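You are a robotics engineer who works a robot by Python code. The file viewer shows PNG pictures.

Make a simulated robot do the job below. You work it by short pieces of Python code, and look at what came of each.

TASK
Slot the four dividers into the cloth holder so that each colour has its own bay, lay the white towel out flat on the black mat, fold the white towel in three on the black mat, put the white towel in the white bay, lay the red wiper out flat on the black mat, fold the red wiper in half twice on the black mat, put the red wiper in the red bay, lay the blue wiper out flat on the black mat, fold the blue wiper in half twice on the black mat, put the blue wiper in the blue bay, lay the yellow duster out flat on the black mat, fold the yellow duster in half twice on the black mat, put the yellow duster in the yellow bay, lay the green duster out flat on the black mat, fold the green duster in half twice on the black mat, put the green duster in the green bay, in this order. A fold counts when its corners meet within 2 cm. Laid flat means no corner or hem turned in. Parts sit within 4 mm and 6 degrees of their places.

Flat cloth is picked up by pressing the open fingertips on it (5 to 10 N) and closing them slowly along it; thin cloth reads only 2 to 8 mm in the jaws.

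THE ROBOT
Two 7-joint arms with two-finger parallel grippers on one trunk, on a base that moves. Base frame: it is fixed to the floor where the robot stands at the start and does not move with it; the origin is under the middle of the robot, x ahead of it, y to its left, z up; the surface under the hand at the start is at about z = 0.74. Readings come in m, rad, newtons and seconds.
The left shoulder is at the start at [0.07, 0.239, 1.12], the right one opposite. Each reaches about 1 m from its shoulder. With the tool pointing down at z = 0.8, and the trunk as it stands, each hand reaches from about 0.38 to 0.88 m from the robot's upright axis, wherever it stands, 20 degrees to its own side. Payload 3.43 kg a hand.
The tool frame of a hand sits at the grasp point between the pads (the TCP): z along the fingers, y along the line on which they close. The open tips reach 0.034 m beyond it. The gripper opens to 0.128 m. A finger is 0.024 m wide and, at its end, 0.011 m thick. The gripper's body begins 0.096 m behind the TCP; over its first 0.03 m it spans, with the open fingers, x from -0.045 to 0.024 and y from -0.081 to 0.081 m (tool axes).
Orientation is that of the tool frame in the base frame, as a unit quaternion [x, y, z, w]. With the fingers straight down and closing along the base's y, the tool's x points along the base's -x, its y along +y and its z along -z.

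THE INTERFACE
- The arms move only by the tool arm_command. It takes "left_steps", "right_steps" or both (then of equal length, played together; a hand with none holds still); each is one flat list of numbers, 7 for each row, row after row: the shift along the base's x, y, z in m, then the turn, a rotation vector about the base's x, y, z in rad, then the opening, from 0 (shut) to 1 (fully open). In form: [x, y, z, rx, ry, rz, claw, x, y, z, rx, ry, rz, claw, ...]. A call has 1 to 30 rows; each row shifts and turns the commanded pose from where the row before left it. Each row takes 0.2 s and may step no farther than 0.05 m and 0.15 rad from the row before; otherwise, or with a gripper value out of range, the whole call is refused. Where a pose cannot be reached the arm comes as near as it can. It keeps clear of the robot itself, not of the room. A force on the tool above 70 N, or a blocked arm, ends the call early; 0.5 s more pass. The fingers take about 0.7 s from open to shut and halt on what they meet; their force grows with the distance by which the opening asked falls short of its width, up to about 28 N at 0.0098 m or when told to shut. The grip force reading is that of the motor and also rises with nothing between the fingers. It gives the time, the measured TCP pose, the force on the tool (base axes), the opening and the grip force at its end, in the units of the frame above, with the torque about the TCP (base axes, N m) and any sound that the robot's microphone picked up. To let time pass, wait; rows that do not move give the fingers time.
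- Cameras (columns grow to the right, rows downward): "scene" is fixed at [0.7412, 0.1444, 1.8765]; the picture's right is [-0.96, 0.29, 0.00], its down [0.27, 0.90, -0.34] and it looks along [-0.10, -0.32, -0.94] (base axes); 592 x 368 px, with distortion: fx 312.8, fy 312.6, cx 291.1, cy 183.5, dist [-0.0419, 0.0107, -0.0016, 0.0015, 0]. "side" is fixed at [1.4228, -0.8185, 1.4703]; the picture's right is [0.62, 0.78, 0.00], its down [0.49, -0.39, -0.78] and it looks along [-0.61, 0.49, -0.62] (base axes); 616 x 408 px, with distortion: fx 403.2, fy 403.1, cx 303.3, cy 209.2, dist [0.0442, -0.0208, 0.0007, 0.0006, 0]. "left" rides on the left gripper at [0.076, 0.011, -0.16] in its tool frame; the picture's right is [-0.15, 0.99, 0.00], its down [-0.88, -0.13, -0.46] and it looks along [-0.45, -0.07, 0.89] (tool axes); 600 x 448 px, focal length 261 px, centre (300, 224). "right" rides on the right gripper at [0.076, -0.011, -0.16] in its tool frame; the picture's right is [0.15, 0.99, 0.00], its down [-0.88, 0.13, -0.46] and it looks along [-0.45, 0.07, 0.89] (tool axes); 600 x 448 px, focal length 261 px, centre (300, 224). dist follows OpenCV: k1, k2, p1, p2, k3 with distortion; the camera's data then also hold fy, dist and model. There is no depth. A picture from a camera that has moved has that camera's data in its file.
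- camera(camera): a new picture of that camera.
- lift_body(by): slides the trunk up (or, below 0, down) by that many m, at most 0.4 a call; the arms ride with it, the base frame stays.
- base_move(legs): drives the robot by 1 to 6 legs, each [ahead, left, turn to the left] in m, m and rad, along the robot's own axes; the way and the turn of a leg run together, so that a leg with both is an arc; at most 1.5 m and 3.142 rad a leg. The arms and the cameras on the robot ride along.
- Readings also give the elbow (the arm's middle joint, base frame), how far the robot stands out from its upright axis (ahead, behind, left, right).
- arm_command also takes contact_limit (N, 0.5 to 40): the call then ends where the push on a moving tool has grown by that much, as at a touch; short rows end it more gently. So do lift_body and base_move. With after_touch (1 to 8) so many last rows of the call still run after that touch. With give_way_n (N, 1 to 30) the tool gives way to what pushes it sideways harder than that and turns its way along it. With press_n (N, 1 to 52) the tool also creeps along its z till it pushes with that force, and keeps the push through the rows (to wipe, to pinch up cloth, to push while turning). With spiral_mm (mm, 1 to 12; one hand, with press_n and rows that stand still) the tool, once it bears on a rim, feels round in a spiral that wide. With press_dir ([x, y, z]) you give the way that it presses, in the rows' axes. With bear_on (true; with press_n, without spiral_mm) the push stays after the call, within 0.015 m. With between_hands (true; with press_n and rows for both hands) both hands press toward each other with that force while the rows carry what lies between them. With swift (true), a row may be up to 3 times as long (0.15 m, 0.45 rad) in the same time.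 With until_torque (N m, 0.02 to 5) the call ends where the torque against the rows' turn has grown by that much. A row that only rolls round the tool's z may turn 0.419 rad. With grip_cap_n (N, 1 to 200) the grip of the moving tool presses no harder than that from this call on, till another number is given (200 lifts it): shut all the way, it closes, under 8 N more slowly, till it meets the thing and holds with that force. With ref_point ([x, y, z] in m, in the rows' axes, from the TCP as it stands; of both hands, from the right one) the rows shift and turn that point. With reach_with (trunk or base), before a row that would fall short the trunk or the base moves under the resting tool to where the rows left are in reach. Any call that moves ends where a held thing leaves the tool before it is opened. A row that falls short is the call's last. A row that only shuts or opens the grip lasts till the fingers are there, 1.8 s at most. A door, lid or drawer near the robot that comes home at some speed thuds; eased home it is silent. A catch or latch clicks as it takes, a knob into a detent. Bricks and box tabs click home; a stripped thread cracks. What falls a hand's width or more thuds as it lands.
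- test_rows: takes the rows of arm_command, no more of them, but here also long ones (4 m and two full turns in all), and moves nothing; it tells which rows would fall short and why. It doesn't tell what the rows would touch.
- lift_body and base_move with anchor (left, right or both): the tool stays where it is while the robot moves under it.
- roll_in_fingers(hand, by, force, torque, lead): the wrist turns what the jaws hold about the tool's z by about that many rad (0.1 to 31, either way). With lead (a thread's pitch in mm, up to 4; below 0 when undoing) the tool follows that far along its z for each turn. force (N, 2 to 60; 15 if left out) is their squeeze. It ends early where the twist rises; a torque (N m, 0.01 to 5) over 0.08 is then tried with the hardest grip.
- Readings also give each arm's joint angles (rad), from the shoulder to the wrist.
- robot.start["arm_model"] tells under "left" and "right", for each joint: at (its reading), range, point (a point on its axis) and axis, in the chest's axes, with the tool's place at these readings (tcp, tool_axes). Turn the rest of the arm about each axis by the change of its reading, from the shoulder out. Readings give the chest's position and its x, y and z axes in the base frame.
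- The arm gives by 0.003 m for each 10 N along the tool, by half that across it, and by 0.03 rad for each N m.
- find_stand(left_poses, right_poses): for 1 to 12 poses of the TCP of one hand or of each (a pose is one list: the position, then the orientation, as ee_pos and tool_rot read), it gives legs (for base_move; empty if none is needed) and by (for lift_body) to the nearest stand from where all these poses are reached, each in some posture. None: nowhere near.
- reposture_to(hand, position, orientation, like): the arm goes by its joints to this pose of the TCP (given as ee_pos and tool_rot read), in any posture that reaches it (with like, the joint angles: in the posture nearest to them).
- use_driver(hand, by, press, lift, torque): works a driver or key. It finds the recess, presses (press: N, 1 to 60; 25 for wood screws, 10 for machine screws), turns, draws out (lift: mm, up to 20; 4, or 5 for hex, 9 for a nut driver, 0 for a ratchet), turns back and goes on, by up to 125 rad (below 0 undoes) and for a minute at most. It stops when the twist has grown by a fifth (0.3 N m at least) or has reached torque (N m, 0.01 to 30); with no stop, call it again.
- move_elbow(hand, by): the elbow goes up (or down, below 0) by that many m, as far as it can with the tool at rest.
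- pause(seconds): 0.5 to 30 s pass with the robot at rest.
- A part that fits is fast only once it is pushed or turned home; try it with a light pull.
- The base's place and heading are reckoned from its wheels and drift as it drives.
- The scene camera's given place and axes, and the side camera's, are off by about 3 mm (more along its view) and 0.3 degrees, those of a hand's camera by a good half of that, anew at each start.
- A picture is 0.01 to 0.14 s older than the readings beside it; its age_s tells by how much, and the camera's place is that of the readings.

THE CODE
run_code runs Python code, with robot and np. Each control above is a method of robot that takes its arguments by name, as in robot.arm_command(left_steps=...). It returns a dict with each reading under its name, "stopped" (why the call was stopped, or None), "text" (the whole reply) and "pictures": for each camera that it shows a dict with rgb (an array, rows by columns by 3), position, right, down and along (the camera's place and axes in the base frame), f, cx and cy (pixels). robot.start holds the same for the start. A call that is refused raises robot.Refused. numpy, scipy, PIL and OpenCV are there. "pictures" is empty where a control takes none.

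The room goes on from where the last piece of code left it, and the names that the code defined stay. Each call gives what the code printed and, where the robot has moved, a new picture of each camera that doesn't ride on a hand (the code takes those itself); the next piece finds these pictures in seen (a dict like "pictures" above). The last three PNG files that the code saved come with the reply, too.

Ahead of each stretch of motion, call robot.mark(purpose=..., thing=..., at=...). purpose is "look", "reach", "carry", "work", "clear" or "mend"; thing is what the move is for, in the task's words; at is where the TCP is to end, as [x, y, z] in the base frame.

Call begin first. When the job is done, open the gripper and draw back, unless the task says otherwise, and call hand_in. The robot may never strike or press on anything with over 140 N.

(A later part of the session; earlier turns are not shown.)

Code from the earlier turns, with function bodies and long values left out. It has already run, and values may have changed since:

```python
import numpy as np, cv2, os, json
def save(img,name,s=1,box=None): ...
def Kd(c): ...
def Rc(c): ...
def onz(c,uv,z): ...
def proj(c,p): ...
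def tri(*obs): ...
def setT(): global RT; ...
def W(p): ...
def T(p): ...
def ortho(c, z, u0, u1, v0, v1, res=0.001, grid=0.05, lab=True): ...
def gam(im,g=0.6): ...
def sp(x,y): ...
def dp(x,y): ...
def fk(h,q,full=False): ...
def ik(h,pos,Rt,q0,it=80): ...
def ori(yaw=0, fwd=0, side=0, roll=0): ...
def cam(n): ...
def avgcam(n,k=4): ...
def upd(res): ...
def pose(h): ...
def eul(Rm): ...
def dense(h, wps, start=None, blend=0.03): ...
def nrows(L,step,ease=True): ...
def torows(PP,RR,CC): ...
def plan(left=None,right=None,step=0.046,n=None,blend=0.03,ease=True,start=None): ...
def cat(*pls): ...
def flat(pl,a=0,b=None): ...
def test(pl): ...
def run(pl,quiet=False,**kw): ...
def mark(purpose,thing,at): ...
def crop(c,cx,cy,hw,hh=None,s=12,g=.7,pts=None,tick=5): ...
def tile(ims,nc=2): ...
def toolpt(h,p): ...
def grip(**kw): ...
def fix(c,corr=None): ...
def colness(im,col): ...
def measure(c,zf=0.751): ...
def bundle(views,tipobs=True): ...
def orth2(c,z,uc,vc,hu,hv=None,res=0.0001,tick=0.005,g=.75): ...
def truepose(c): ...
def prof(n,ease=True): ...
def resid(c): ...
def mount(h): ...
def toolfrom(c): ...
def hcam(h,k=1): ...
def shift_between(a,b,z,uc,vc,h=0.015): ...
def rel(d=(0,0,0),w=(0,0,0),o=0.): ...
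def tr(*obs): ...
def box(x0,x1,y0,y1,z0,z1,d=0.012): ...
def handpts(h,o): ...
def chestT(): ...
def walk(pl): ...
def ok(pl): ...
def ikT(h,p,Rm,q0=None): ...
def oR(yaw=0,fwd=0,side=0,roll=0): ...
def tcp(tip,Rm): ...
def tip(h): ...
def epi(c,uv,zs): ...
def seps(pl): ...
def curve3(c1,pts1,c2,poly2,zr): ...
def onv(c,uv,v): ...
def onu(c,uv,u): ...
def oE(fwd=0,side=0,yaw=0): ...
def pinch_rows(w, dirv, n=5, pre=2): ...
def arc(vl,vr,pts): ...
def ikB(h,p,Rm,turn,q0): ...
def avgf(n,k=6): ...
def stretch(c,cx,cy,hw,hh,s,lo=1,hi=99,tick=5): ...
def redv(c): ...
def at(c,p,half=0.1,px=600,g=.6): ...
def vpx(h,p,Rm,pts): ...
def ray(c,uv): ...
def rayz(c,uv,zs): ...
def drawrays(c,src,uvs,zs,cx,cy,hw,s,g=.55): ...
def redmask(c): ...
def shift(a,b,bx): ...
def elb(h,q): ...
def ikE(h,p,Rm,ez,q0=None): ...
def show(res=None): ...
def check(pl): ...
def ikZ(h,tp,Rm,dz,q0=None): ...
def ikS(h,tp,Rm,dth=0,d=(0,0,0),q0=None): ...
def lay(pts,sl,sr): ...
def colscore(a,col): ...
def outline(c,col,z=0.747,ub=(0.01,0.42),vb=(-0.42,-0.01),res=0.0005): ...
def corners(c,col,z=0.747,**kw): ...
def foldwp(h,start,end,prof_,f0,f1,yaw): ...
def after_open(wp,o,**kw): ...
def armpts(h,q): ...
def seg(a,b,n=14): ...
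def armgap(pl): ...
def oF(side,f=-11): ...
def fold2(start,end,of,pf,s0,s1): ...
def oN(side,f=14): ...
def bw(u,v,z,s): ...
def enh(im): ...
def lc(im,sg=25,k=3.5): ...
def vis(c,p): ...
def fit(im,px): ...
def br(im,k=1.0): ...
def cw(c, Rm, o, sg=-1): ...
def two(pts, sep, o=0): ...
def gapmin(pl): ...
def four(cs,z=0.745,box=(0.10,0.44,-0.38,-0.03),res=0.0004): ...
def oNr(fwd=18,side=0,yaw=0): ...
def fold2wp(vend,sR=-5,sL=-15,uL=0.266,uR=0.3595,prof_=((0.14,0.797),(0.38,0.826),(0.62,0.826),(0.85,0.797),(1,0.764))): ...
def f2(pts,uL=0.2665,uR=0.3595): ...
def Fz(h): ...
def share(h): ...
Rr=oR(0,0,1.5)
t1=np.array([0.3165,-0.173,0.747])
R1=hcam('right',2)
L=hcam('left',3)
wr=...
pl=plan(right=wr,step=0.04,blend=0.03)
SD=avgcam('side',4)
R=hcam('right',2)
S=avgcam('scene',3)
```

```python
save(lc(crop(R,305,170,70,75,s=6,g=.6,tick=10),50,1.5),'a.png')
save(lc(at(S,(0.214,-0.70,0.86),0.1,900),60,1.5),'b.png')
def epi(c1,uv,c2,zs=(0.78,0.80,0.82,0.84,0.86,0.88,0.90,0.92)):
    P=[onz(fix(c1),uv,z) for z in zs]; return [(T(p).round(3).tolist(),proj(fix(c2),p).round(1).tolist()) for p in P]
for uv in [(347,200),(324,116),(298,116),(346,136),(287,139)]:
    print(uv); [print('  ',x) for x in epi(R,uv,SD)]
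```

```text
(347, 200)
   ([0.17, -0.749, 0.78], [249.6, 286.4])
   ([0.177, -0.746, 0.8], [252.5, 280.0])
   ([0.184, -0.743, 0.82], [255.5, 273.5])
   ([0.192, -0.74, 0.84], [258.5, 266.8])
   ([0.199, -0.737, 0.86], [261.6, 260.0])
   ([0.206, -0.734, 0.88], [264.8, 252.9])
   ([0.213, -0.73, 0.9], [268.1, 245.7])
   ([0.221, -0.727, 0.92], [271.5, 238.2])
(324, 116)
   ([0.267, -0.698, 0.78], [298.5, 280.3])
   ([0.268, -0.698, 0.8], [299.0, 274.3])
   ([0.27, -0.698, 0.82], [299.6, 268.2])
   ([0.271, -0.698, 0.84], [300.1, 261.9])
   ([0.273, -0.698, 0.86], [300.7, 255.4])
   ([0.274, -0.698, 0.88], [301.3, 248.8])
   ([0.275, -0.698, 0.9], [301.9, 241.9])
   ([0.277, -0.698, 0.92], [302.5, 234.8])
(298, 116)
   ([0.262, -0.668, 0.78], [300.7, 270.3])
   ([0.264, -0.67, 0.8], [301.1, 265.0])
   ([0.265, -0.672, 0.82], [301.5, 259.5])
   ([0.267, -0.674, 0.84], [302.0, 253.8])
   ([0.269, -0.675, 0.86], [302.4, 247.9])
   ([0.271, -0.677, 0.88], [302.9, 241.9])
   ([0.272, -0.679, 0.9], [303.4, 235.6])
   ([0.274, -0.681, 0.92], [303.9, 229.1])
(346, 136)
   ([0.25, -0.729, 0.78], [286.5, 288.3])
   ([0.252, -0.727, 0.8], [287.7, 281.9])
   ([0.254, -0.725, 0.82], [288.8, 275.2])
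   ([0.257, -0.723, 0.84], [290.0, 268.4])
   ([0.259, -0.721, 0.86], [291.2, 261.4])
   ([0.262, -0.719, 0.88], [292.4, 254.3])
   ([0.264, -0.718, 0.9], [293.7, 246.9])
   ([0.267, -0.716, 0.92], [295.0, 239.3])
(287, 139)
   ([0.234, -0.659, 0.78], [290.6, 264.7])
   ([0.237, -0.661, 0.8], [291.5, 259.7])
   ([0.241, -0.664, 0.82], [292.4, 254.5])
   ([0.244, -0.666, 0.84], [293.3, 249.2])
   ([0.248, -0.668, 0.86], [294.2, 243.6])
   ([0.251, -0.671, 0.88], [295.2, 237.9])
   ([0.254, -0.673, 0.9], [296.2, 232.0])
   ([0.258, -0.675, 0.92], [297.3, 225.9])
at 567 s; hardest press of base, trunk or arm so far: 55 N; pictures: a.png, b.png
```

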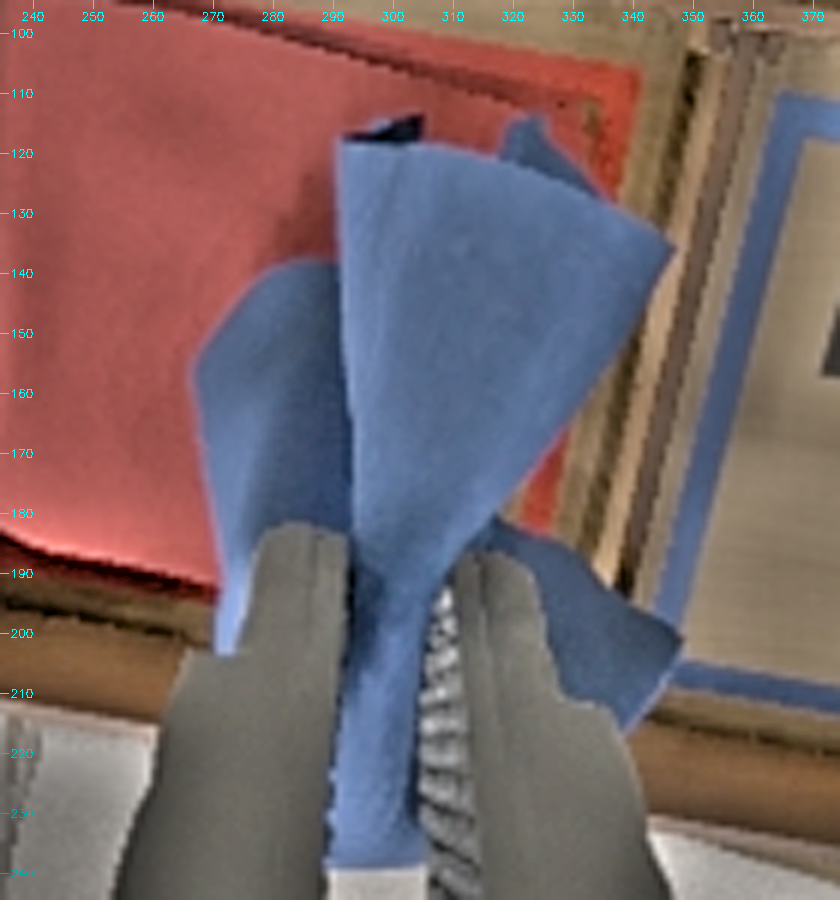

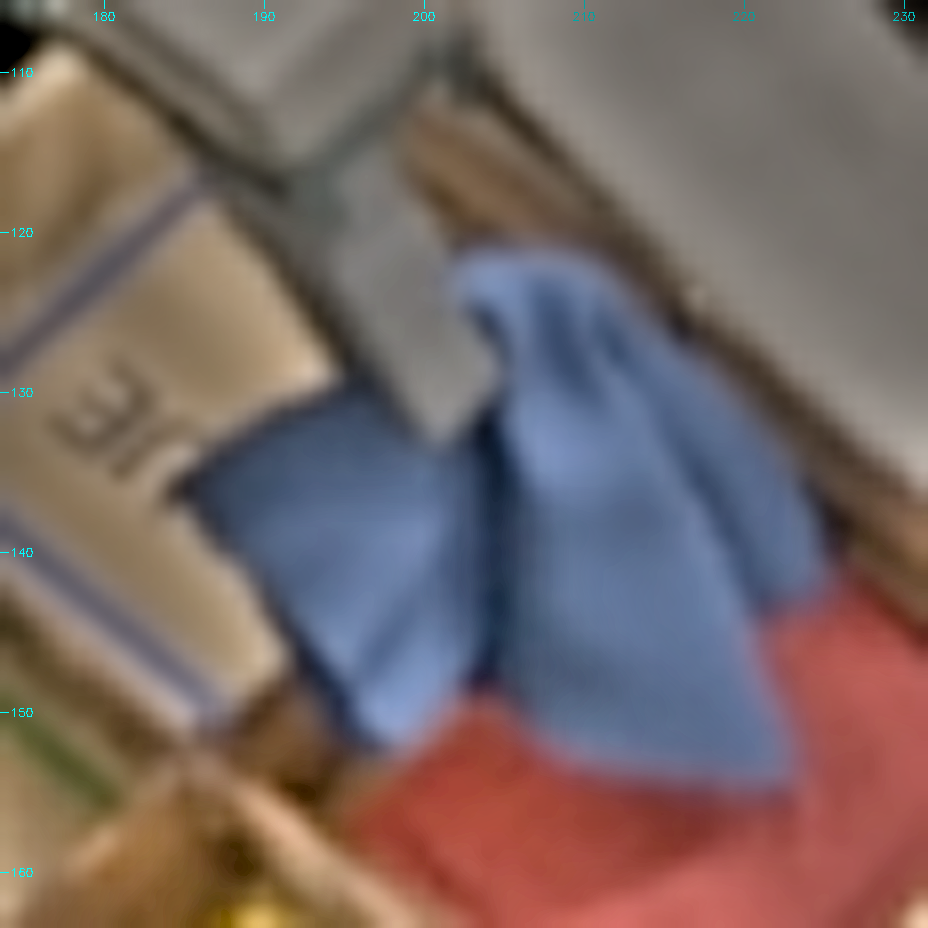

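```python
u=0.2135
wr=[bw(u,-0.664,0.905,5),bw(u,-0.664,0.876,6),bw(u,-0.70,0.862,10),bw(u,-0.738,0.850,15),bw(u,-0.778,0.830,18),bw(u,-0.812,0.808,18)]
pl=plan(right=wr,step=0.02,blend=0.015); print(len(pl['right']),ok(pl))
mark('carry','blue wiper',bw(u,-0.852,0.767,10)[0])
run(pl)
SD=avgcam('side',4); R=hcam('right',2); S=avgcam('scene',3)
save(gam(R['rgb'],.7),'a.png',2)
save(at(SD,(0.214,-0.78,0.80),0.12,900),'c.png')
save(at(S,(0.214,-0.78,0.80),0.12,900),'b.png')
```

```text
hands apart (0.651, 3) max u {'left': 0.24, 'right': 0.316} body z {'left': 0.957, 'right': 0.906} finger z {'left': 0.84, 'right': 0.803}
 | right elbow z>=1.10 margin (0.35, 6) q [ 1.55  1.36 -1.65  1.43 -1.24  1.45  0.03]
rows 14 | every row is in reach
14 True
t 569.8 stopped None
left [0.1709 0.0876 0.879 ] ZYX [-91.1   -7.59   8.38] F [ 0.2  0.3 -0.4] M [-0.01 -0.01  0.  ] open 0.0298 gf 0.0 q [ 1.57  1.23 -1.56  2.27  1.52 -1.39 -0.52]
right [ 0.2124 -0.8228  0.8415] ZYX [-179.99    0.05  -17.77] F [-0.1  1.  -0.1] M [ 0.01  0.   -0.01] open 0.0114 gf 26.1 q [ 1.51  1.37 -1.6   1.45 -1.26  1.46  0.04]
  >> right joints allow a turn about the tool's z of: [2.967, -2.967]
  >> hardest press of base, trunk or arm so far: 55 N
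  >> stops so far: 1
elbows [-0.062  0.398  1.108] [-0.129 -0.885  1.097]
at 570 s; hardest press of base, trunk or arm so far: 55 N; pictures: scene, side, a.png, c.png, b.png
```

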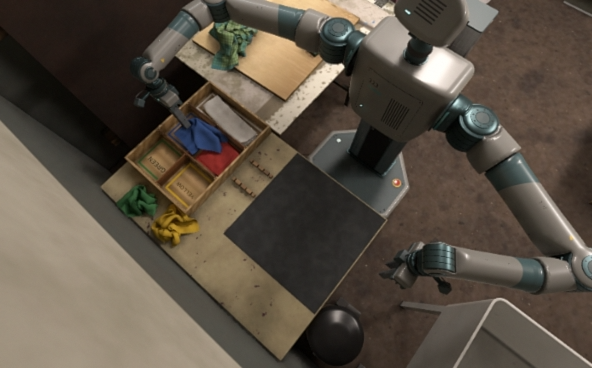

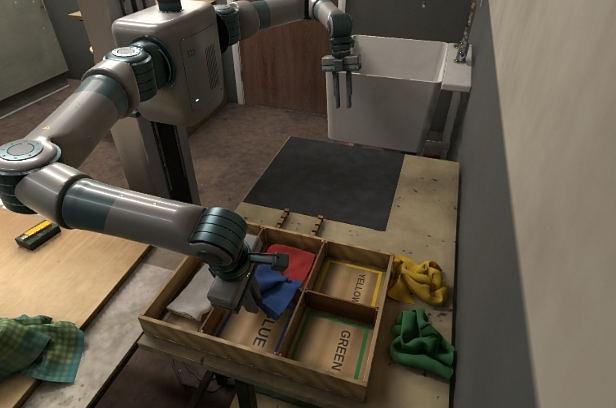

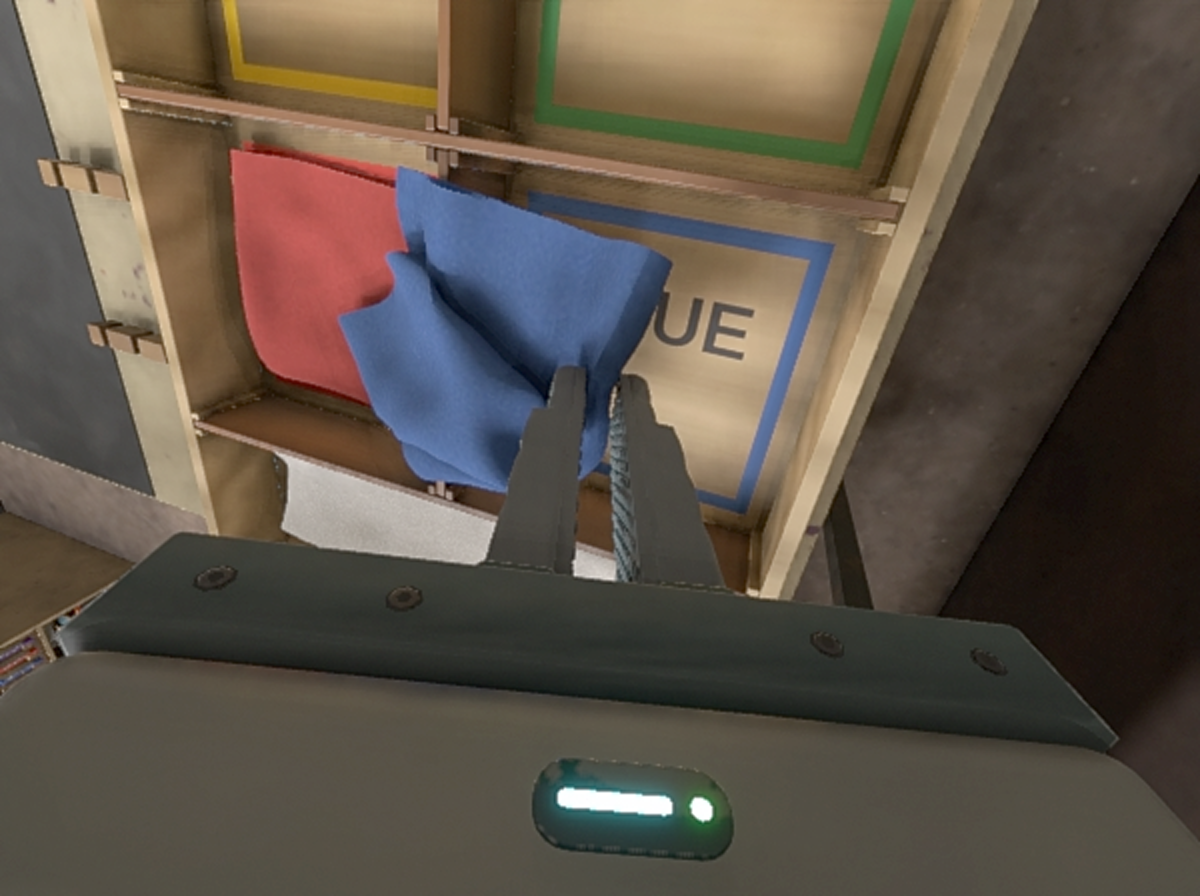

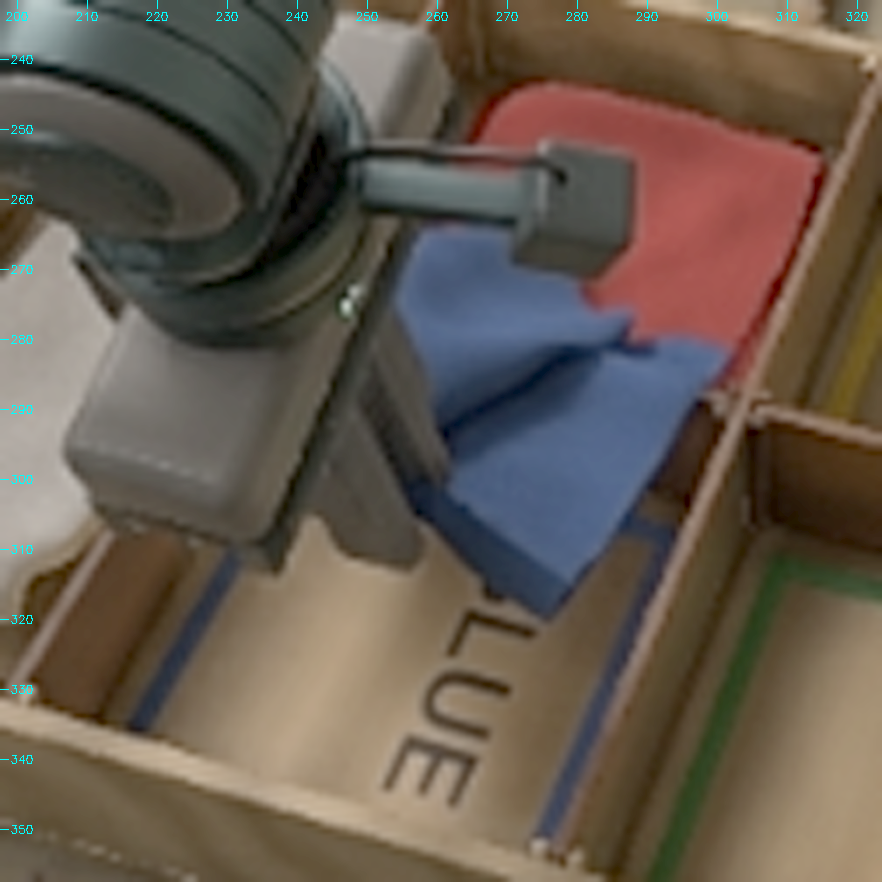

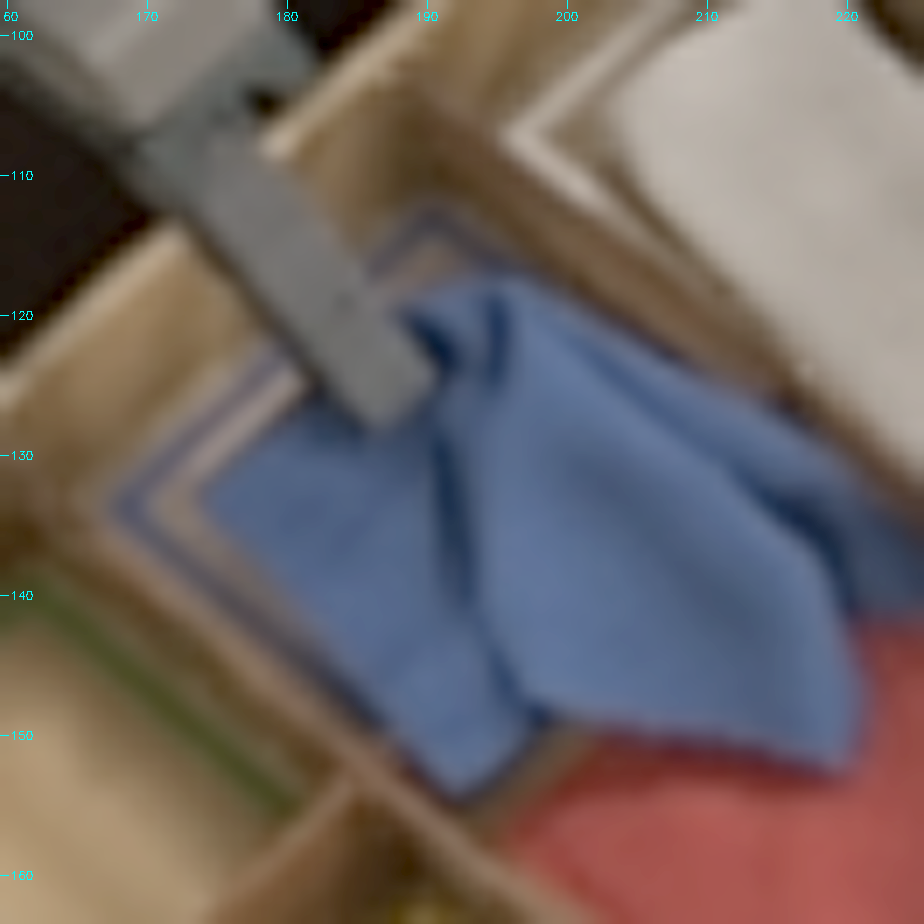

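```python
R=hcam('right',6); SD=avgcam('side',8); S=avgcam('scene',8)
save(lc(crop(R,255,165,90,90,s=6,g=.6,tick=10),50,1.8),'a.png')
save(lc(crop(SD,276,290,32,32,s=16,g=.6),60,1.8),'c.png')
save(lc(crop(S,200,137,30,26,s=18,g=.6),60,1.8),'b.png')
```

```text
at 570 s; hardest press of base, trunk or arm so far: 55 N; pictures: a.png, c.png, b.png
```

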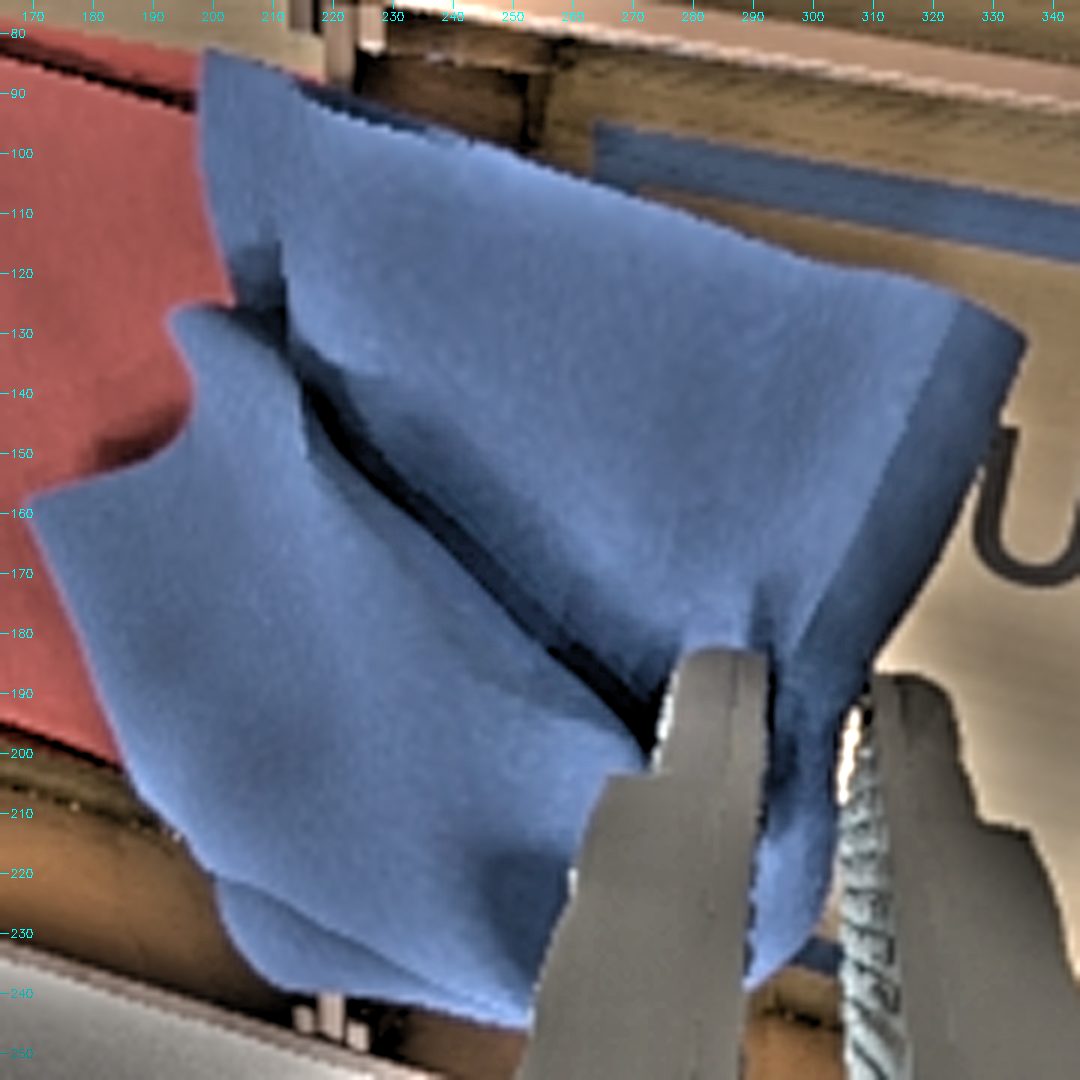

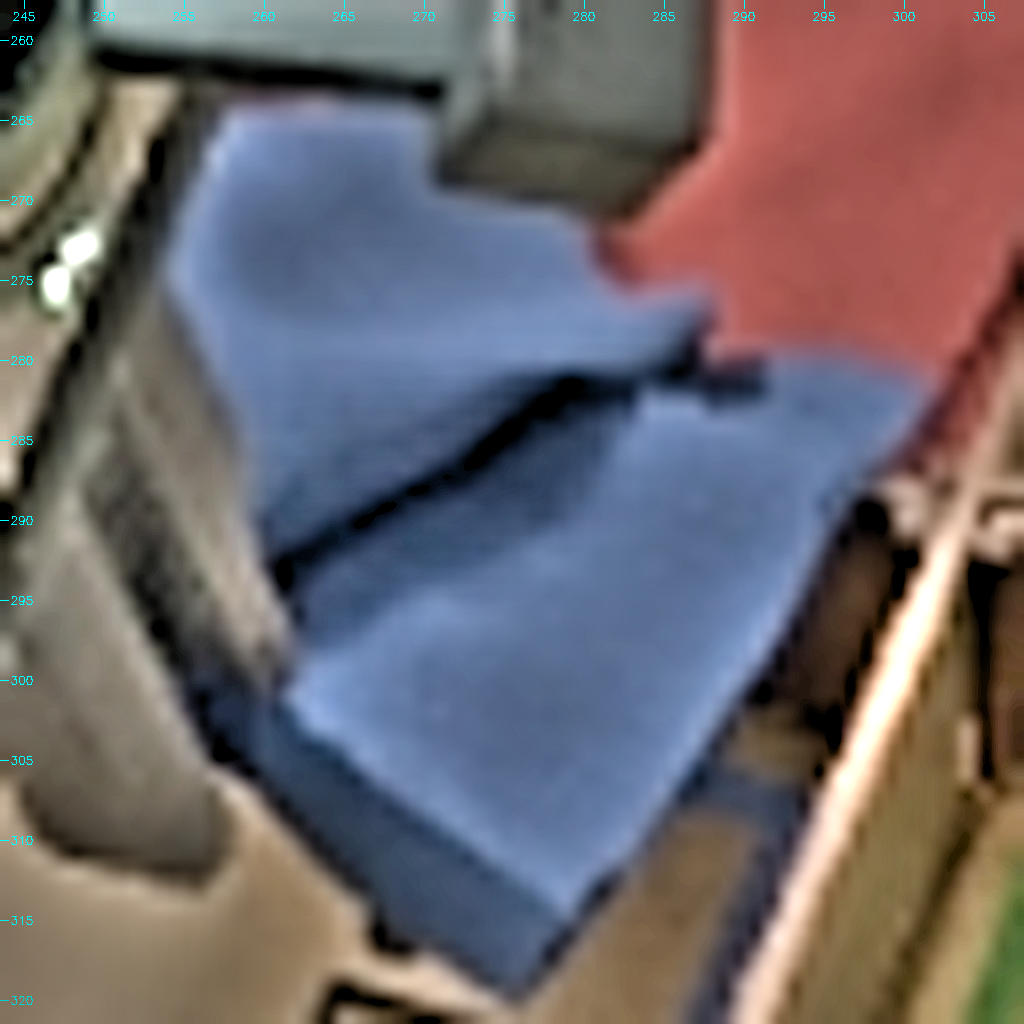

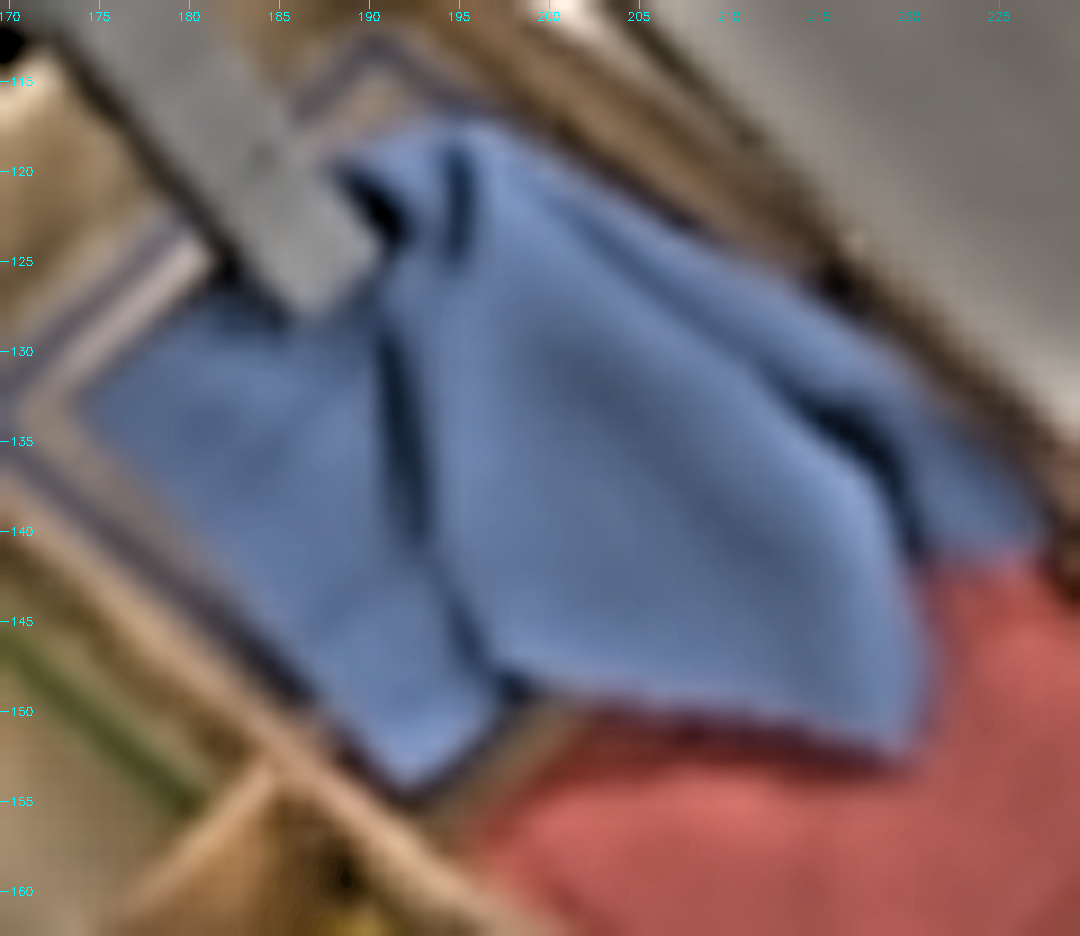

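```python
wr=[bw(u,-0.835,0.787,16),bw(u,-0.850,0.771,12),bw(u,-0.859,0.764,8)]
pl=plan(right=wr,step=0.015,blend=0.01); print(len(pl['right']),ok(pl))
run(pl)
SD=avgcam('side',4); R=hcam('right',3); S=avgcam('scene',4)
save(gam(R['rgb'],.7),'a.png',2)
save(at(SD,(0.214,-0.80,0.77),0.11,900),'c.png')
save(at(S,(0.214,-0.80,0.77),0.11,900),'b.png')
```

```text
hands apart (0.829, 0) max u {'left': 0.24, 'right': 0.314} body z {'left': 0.957, 'right': 0.881} finger z {'left': 0.84, 'right': 0.762}
 | right elbow z>=1.09 margin (0.55, 6) q [ 1.47  1.34 -1.65  1.4  -1.42  1.38  0.03]
rows 7 | every row is in reach
7 True
t 571.8 stopped None
left [0.1711 0.0876 0.8789] ZYX [-91.1   -7.59   8.38] F [0.1 1.  0.3] M [-0.01 -0.01  0.02] open 0.0298 gf 0.0 q [ 1.57  1.23 -1.56  2.27  1.52 -1.39 -0.52]
right [ 0.2146 -0.8625  0.7951] ZYX [-179.97    0.29   -8.54] F [-0.1  0.3 -0.1] M [-0.02 -0.03 -0.05] open 0.0115 gf 26.1 q [ 1.45  1.35 -1.63  1.42 -1.42  1.38  0.03]
  >> right joints allow a turn about the tool's z of: [2.967, -2.967]
  >> hardest press of base, trunk or arm so far: 55 N
  >> stops so far: 1
elbows [-0.062  0.398  1.108] [-0.125 -0.885  1.089]
at 572 s; hardest press of base, trunk or arm so far: 55 N; pictures: scene, side, a.png, c.png, b.png
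```

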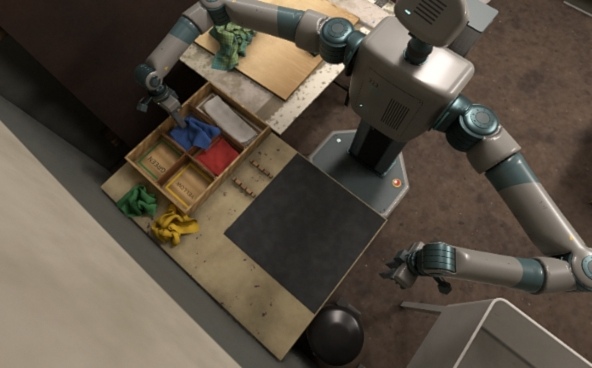

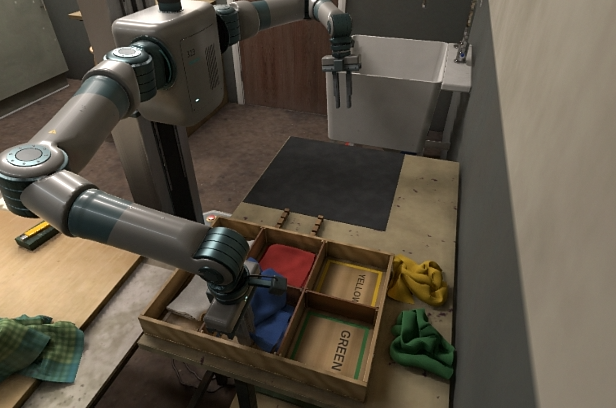

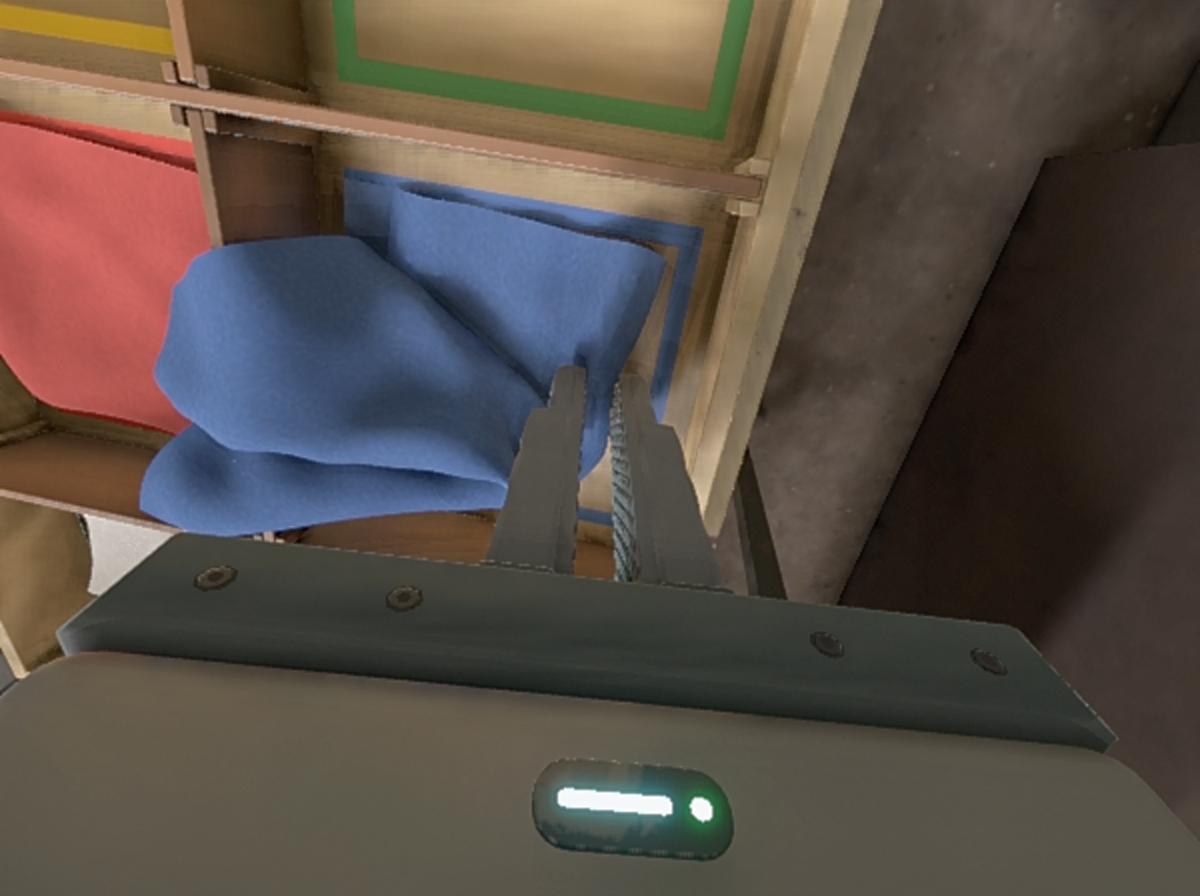

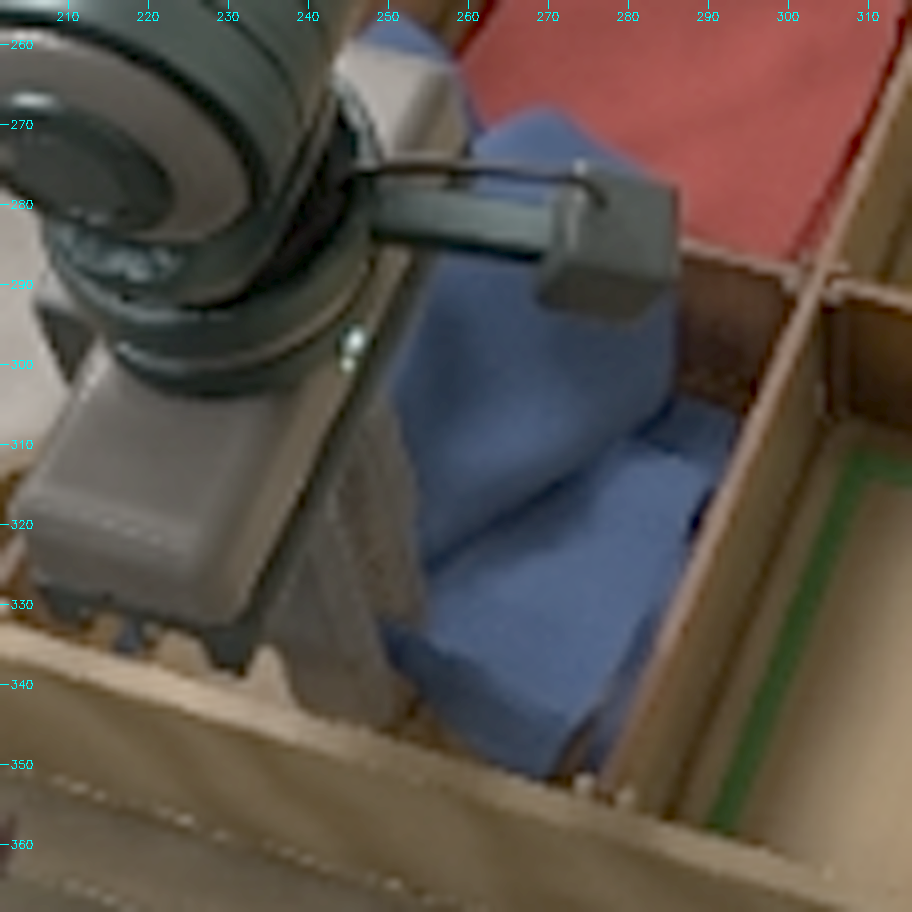

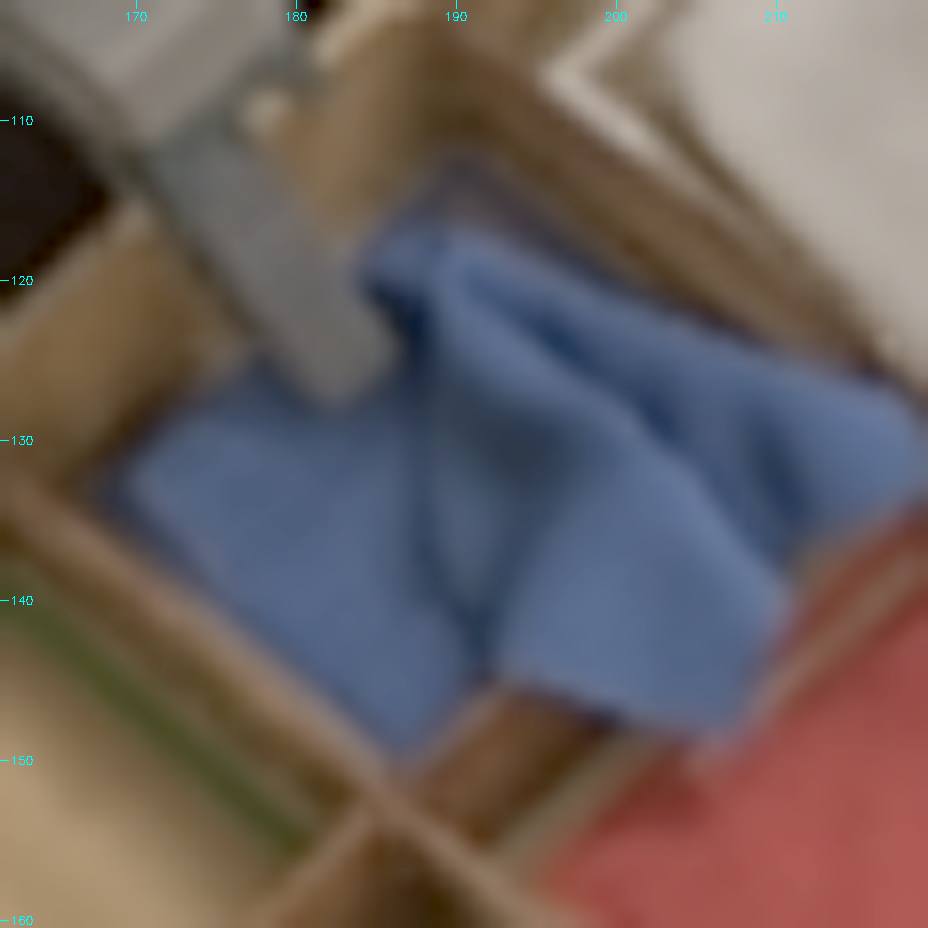

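```python
R=hcam('right',6); S=avgcam('scene',8); SD=avgcam('side',8)
save(lc(crop(R,200,185,140,100,s=5,g=.6,tick=10),50,1.8),'a.png')
save(lc(crop(S,195,133,32,24,s=18,g=.6),60,2.2),'b.png')
for a,b in [((70,250),(220.5,131)),((77,188),(207.5,149)),((178,119),(192.5,144)),((197,93),(187,150)),((332,130),(169,132))]:
    print(a,tr((R,a),(S,b)))
print(tip('right'))
```

```text
(70, 250) (array([ 0.1504, -0.6907,  0.8104]), [4.47, 0.91])
(77, 188) (array([ 0.2158, -0.6919,  0.7916]), [20.64, 3.84])
(178, 119) (array([ 0.2542, -0.7608,  0.7677]), [7.22, 1.27])
(197, 93) (array([ 0.2785, -0.7682,  0.752 ]), [1.28, 0.22])
(332, 130) (array([ 0.272 , -0.8726,  0.7701]), [2.12, 0.33])
[ 0.2147 -0.8574  0.7615]
at 572 s; hardest press of base, trunk or arm so far: 55 N; pictures: a.png, b.png
```

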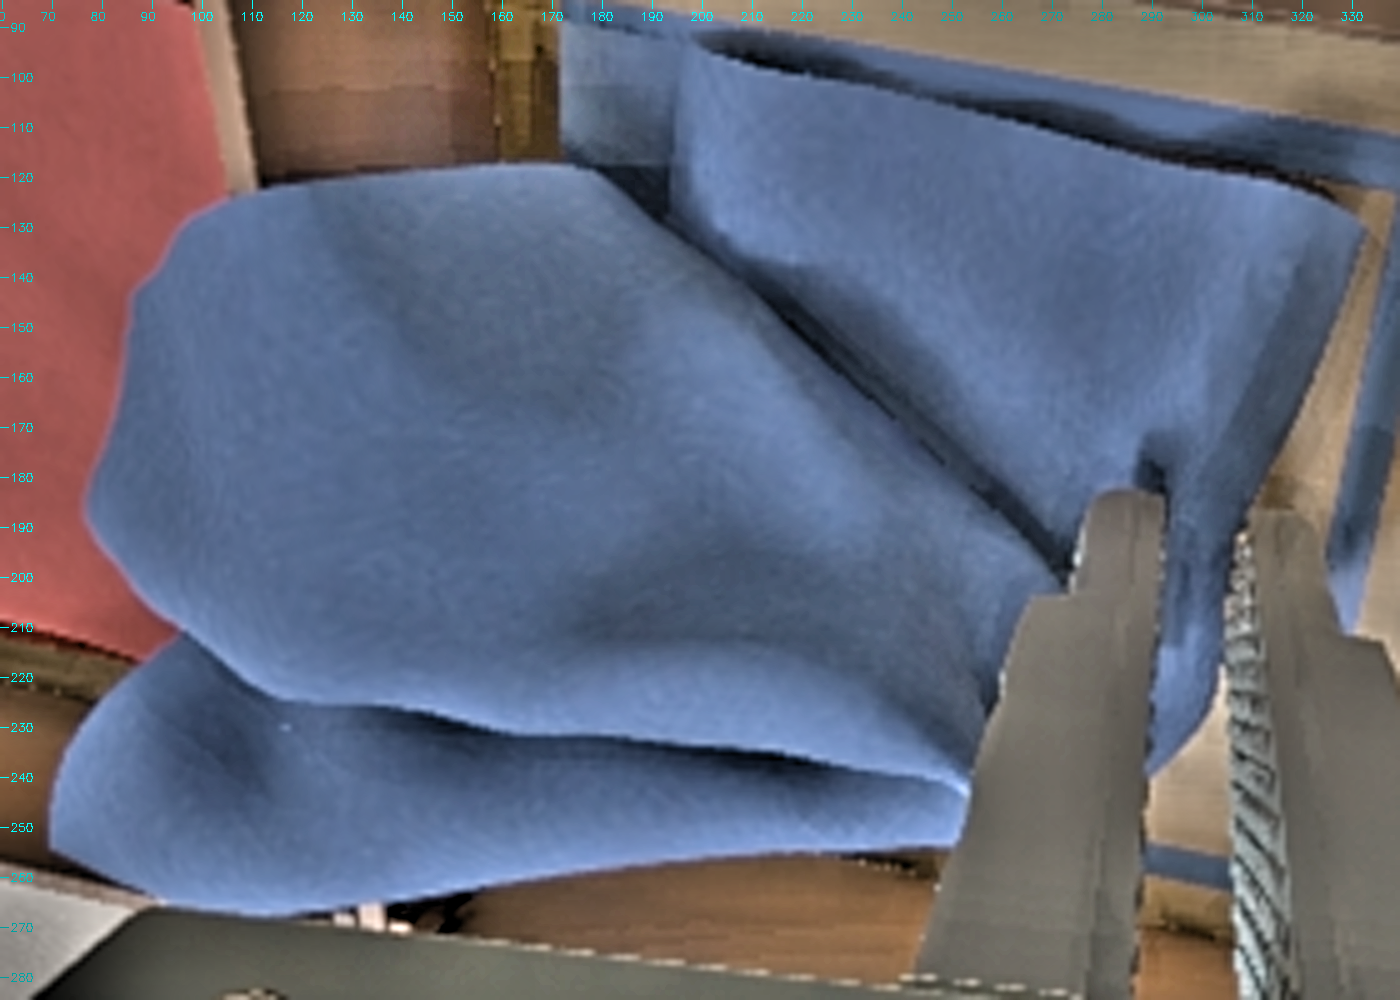

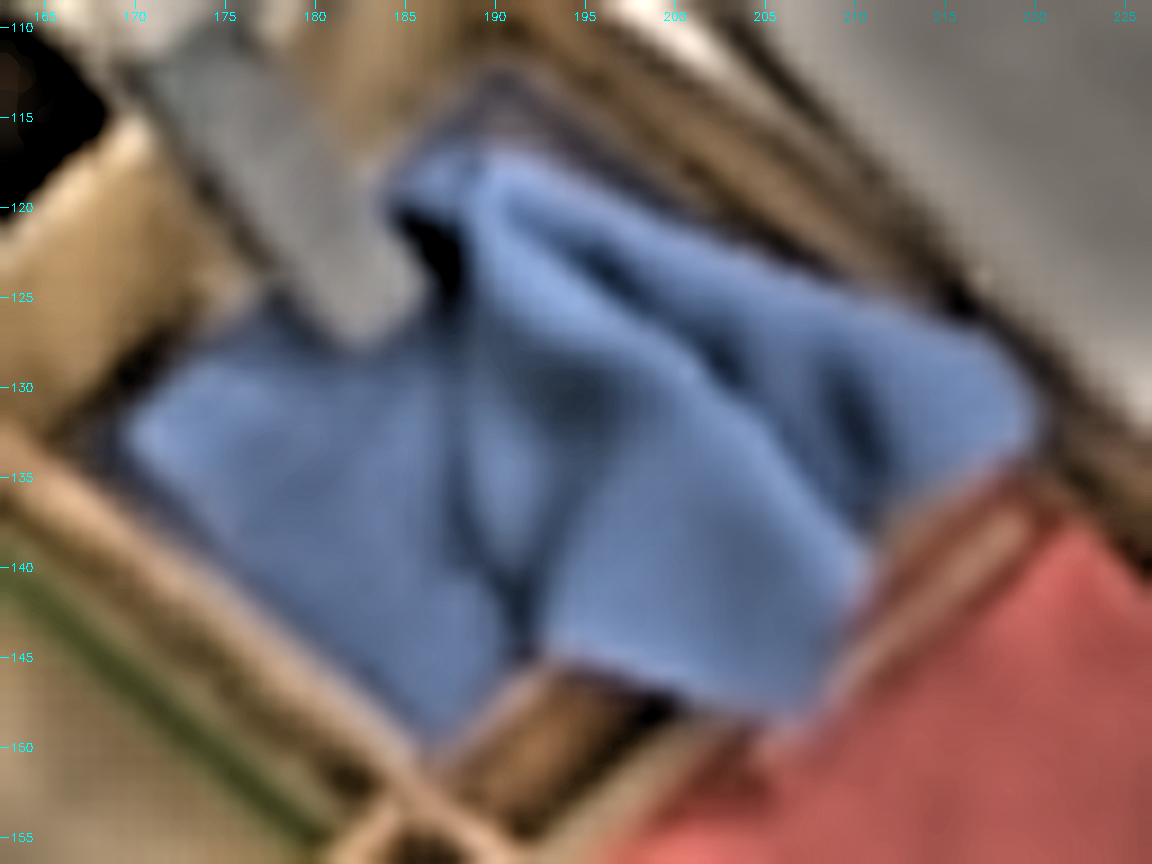

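```python
def rimpts(z=0.80):
    P=[]
    for uu in (0.1325,0.2944): P+= [(uu,v,z) for v in np.arange(-0.8965,-0.571,0.02)]
    for v in (-0.571,-0.733,-0.8965): P+=[(uu,v,z) for uu in np.arange(0.1325,0.2945,0.02)]
    return W(np.array(P))
a=crop(S,200,135,40,32,s=14,g=.6,pts=proj(S,rimpts()))
b=crop(R,200,185,150,110,s=4,g=.6,tick=20,pts=proj(fix(R),rimpts()))
save(a,'a.png'); save(b,'b.png')
save(crop(SD,255,300,55,55,s=9,g=.6,tick=10,pts=proj(SD,rimpts())),'c.png')
print(T(S['position']),T(SD['position']),T(fix(R)['position']))
for x in epi(R,(70,250),S,zs=np.arange(0.79,0.87,0.01)): print(x)
for x in epi(R,(70,250),SD,zs=np.arange(0.79,0.87,0.01)): print(x)
```

```text
[ 0.4305 -0.0977  1.8765] [ 0.4695 -1.2768  1.4703] [ 0.2909 -0.8746  0.9568]
([0.136, -0.666, 0.79], [228.5, 135.5])
([0.145, -0.678, 0.8], [224.0, 134.1])
([0.154, -0.691, 0.81], [219.5, 132.6])
([0.164, -0.703, 0.82], [214.9, 131.1])
([0.173, -0.716, 0.83], [210.3, 129.6])
([0.182, -0.728, 0.84], [205.6, 128.1])
([0.192, -0.741, 0.85], [200.8, 126.5])
([0.201, -0.753, 0.86], [196.0, 125.0])
([0.136, -0.666, 0.79], [250.6, 254.4])
([0.145, -0.678, 0.8], [251.7, 255.8])
([0.154, -0.691, 0.81], [252.8, 257.3])
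([0.164, -0.703, 0.82], [254.0, 258.9])
([0.173, -0.716, 0.83], [255.3, 260.5])
([0.182, -0.728, 0.84], [256.6, 262.2])
([0.192, -0.741, 0.85], [257.9, 263.9])
([0.201, -0.753, 0.86], [259.3, 265.7])
at 572 s; hardest press of base, trunk or arm so far: 55 N; pictures: a.png, b.png, c.png
```

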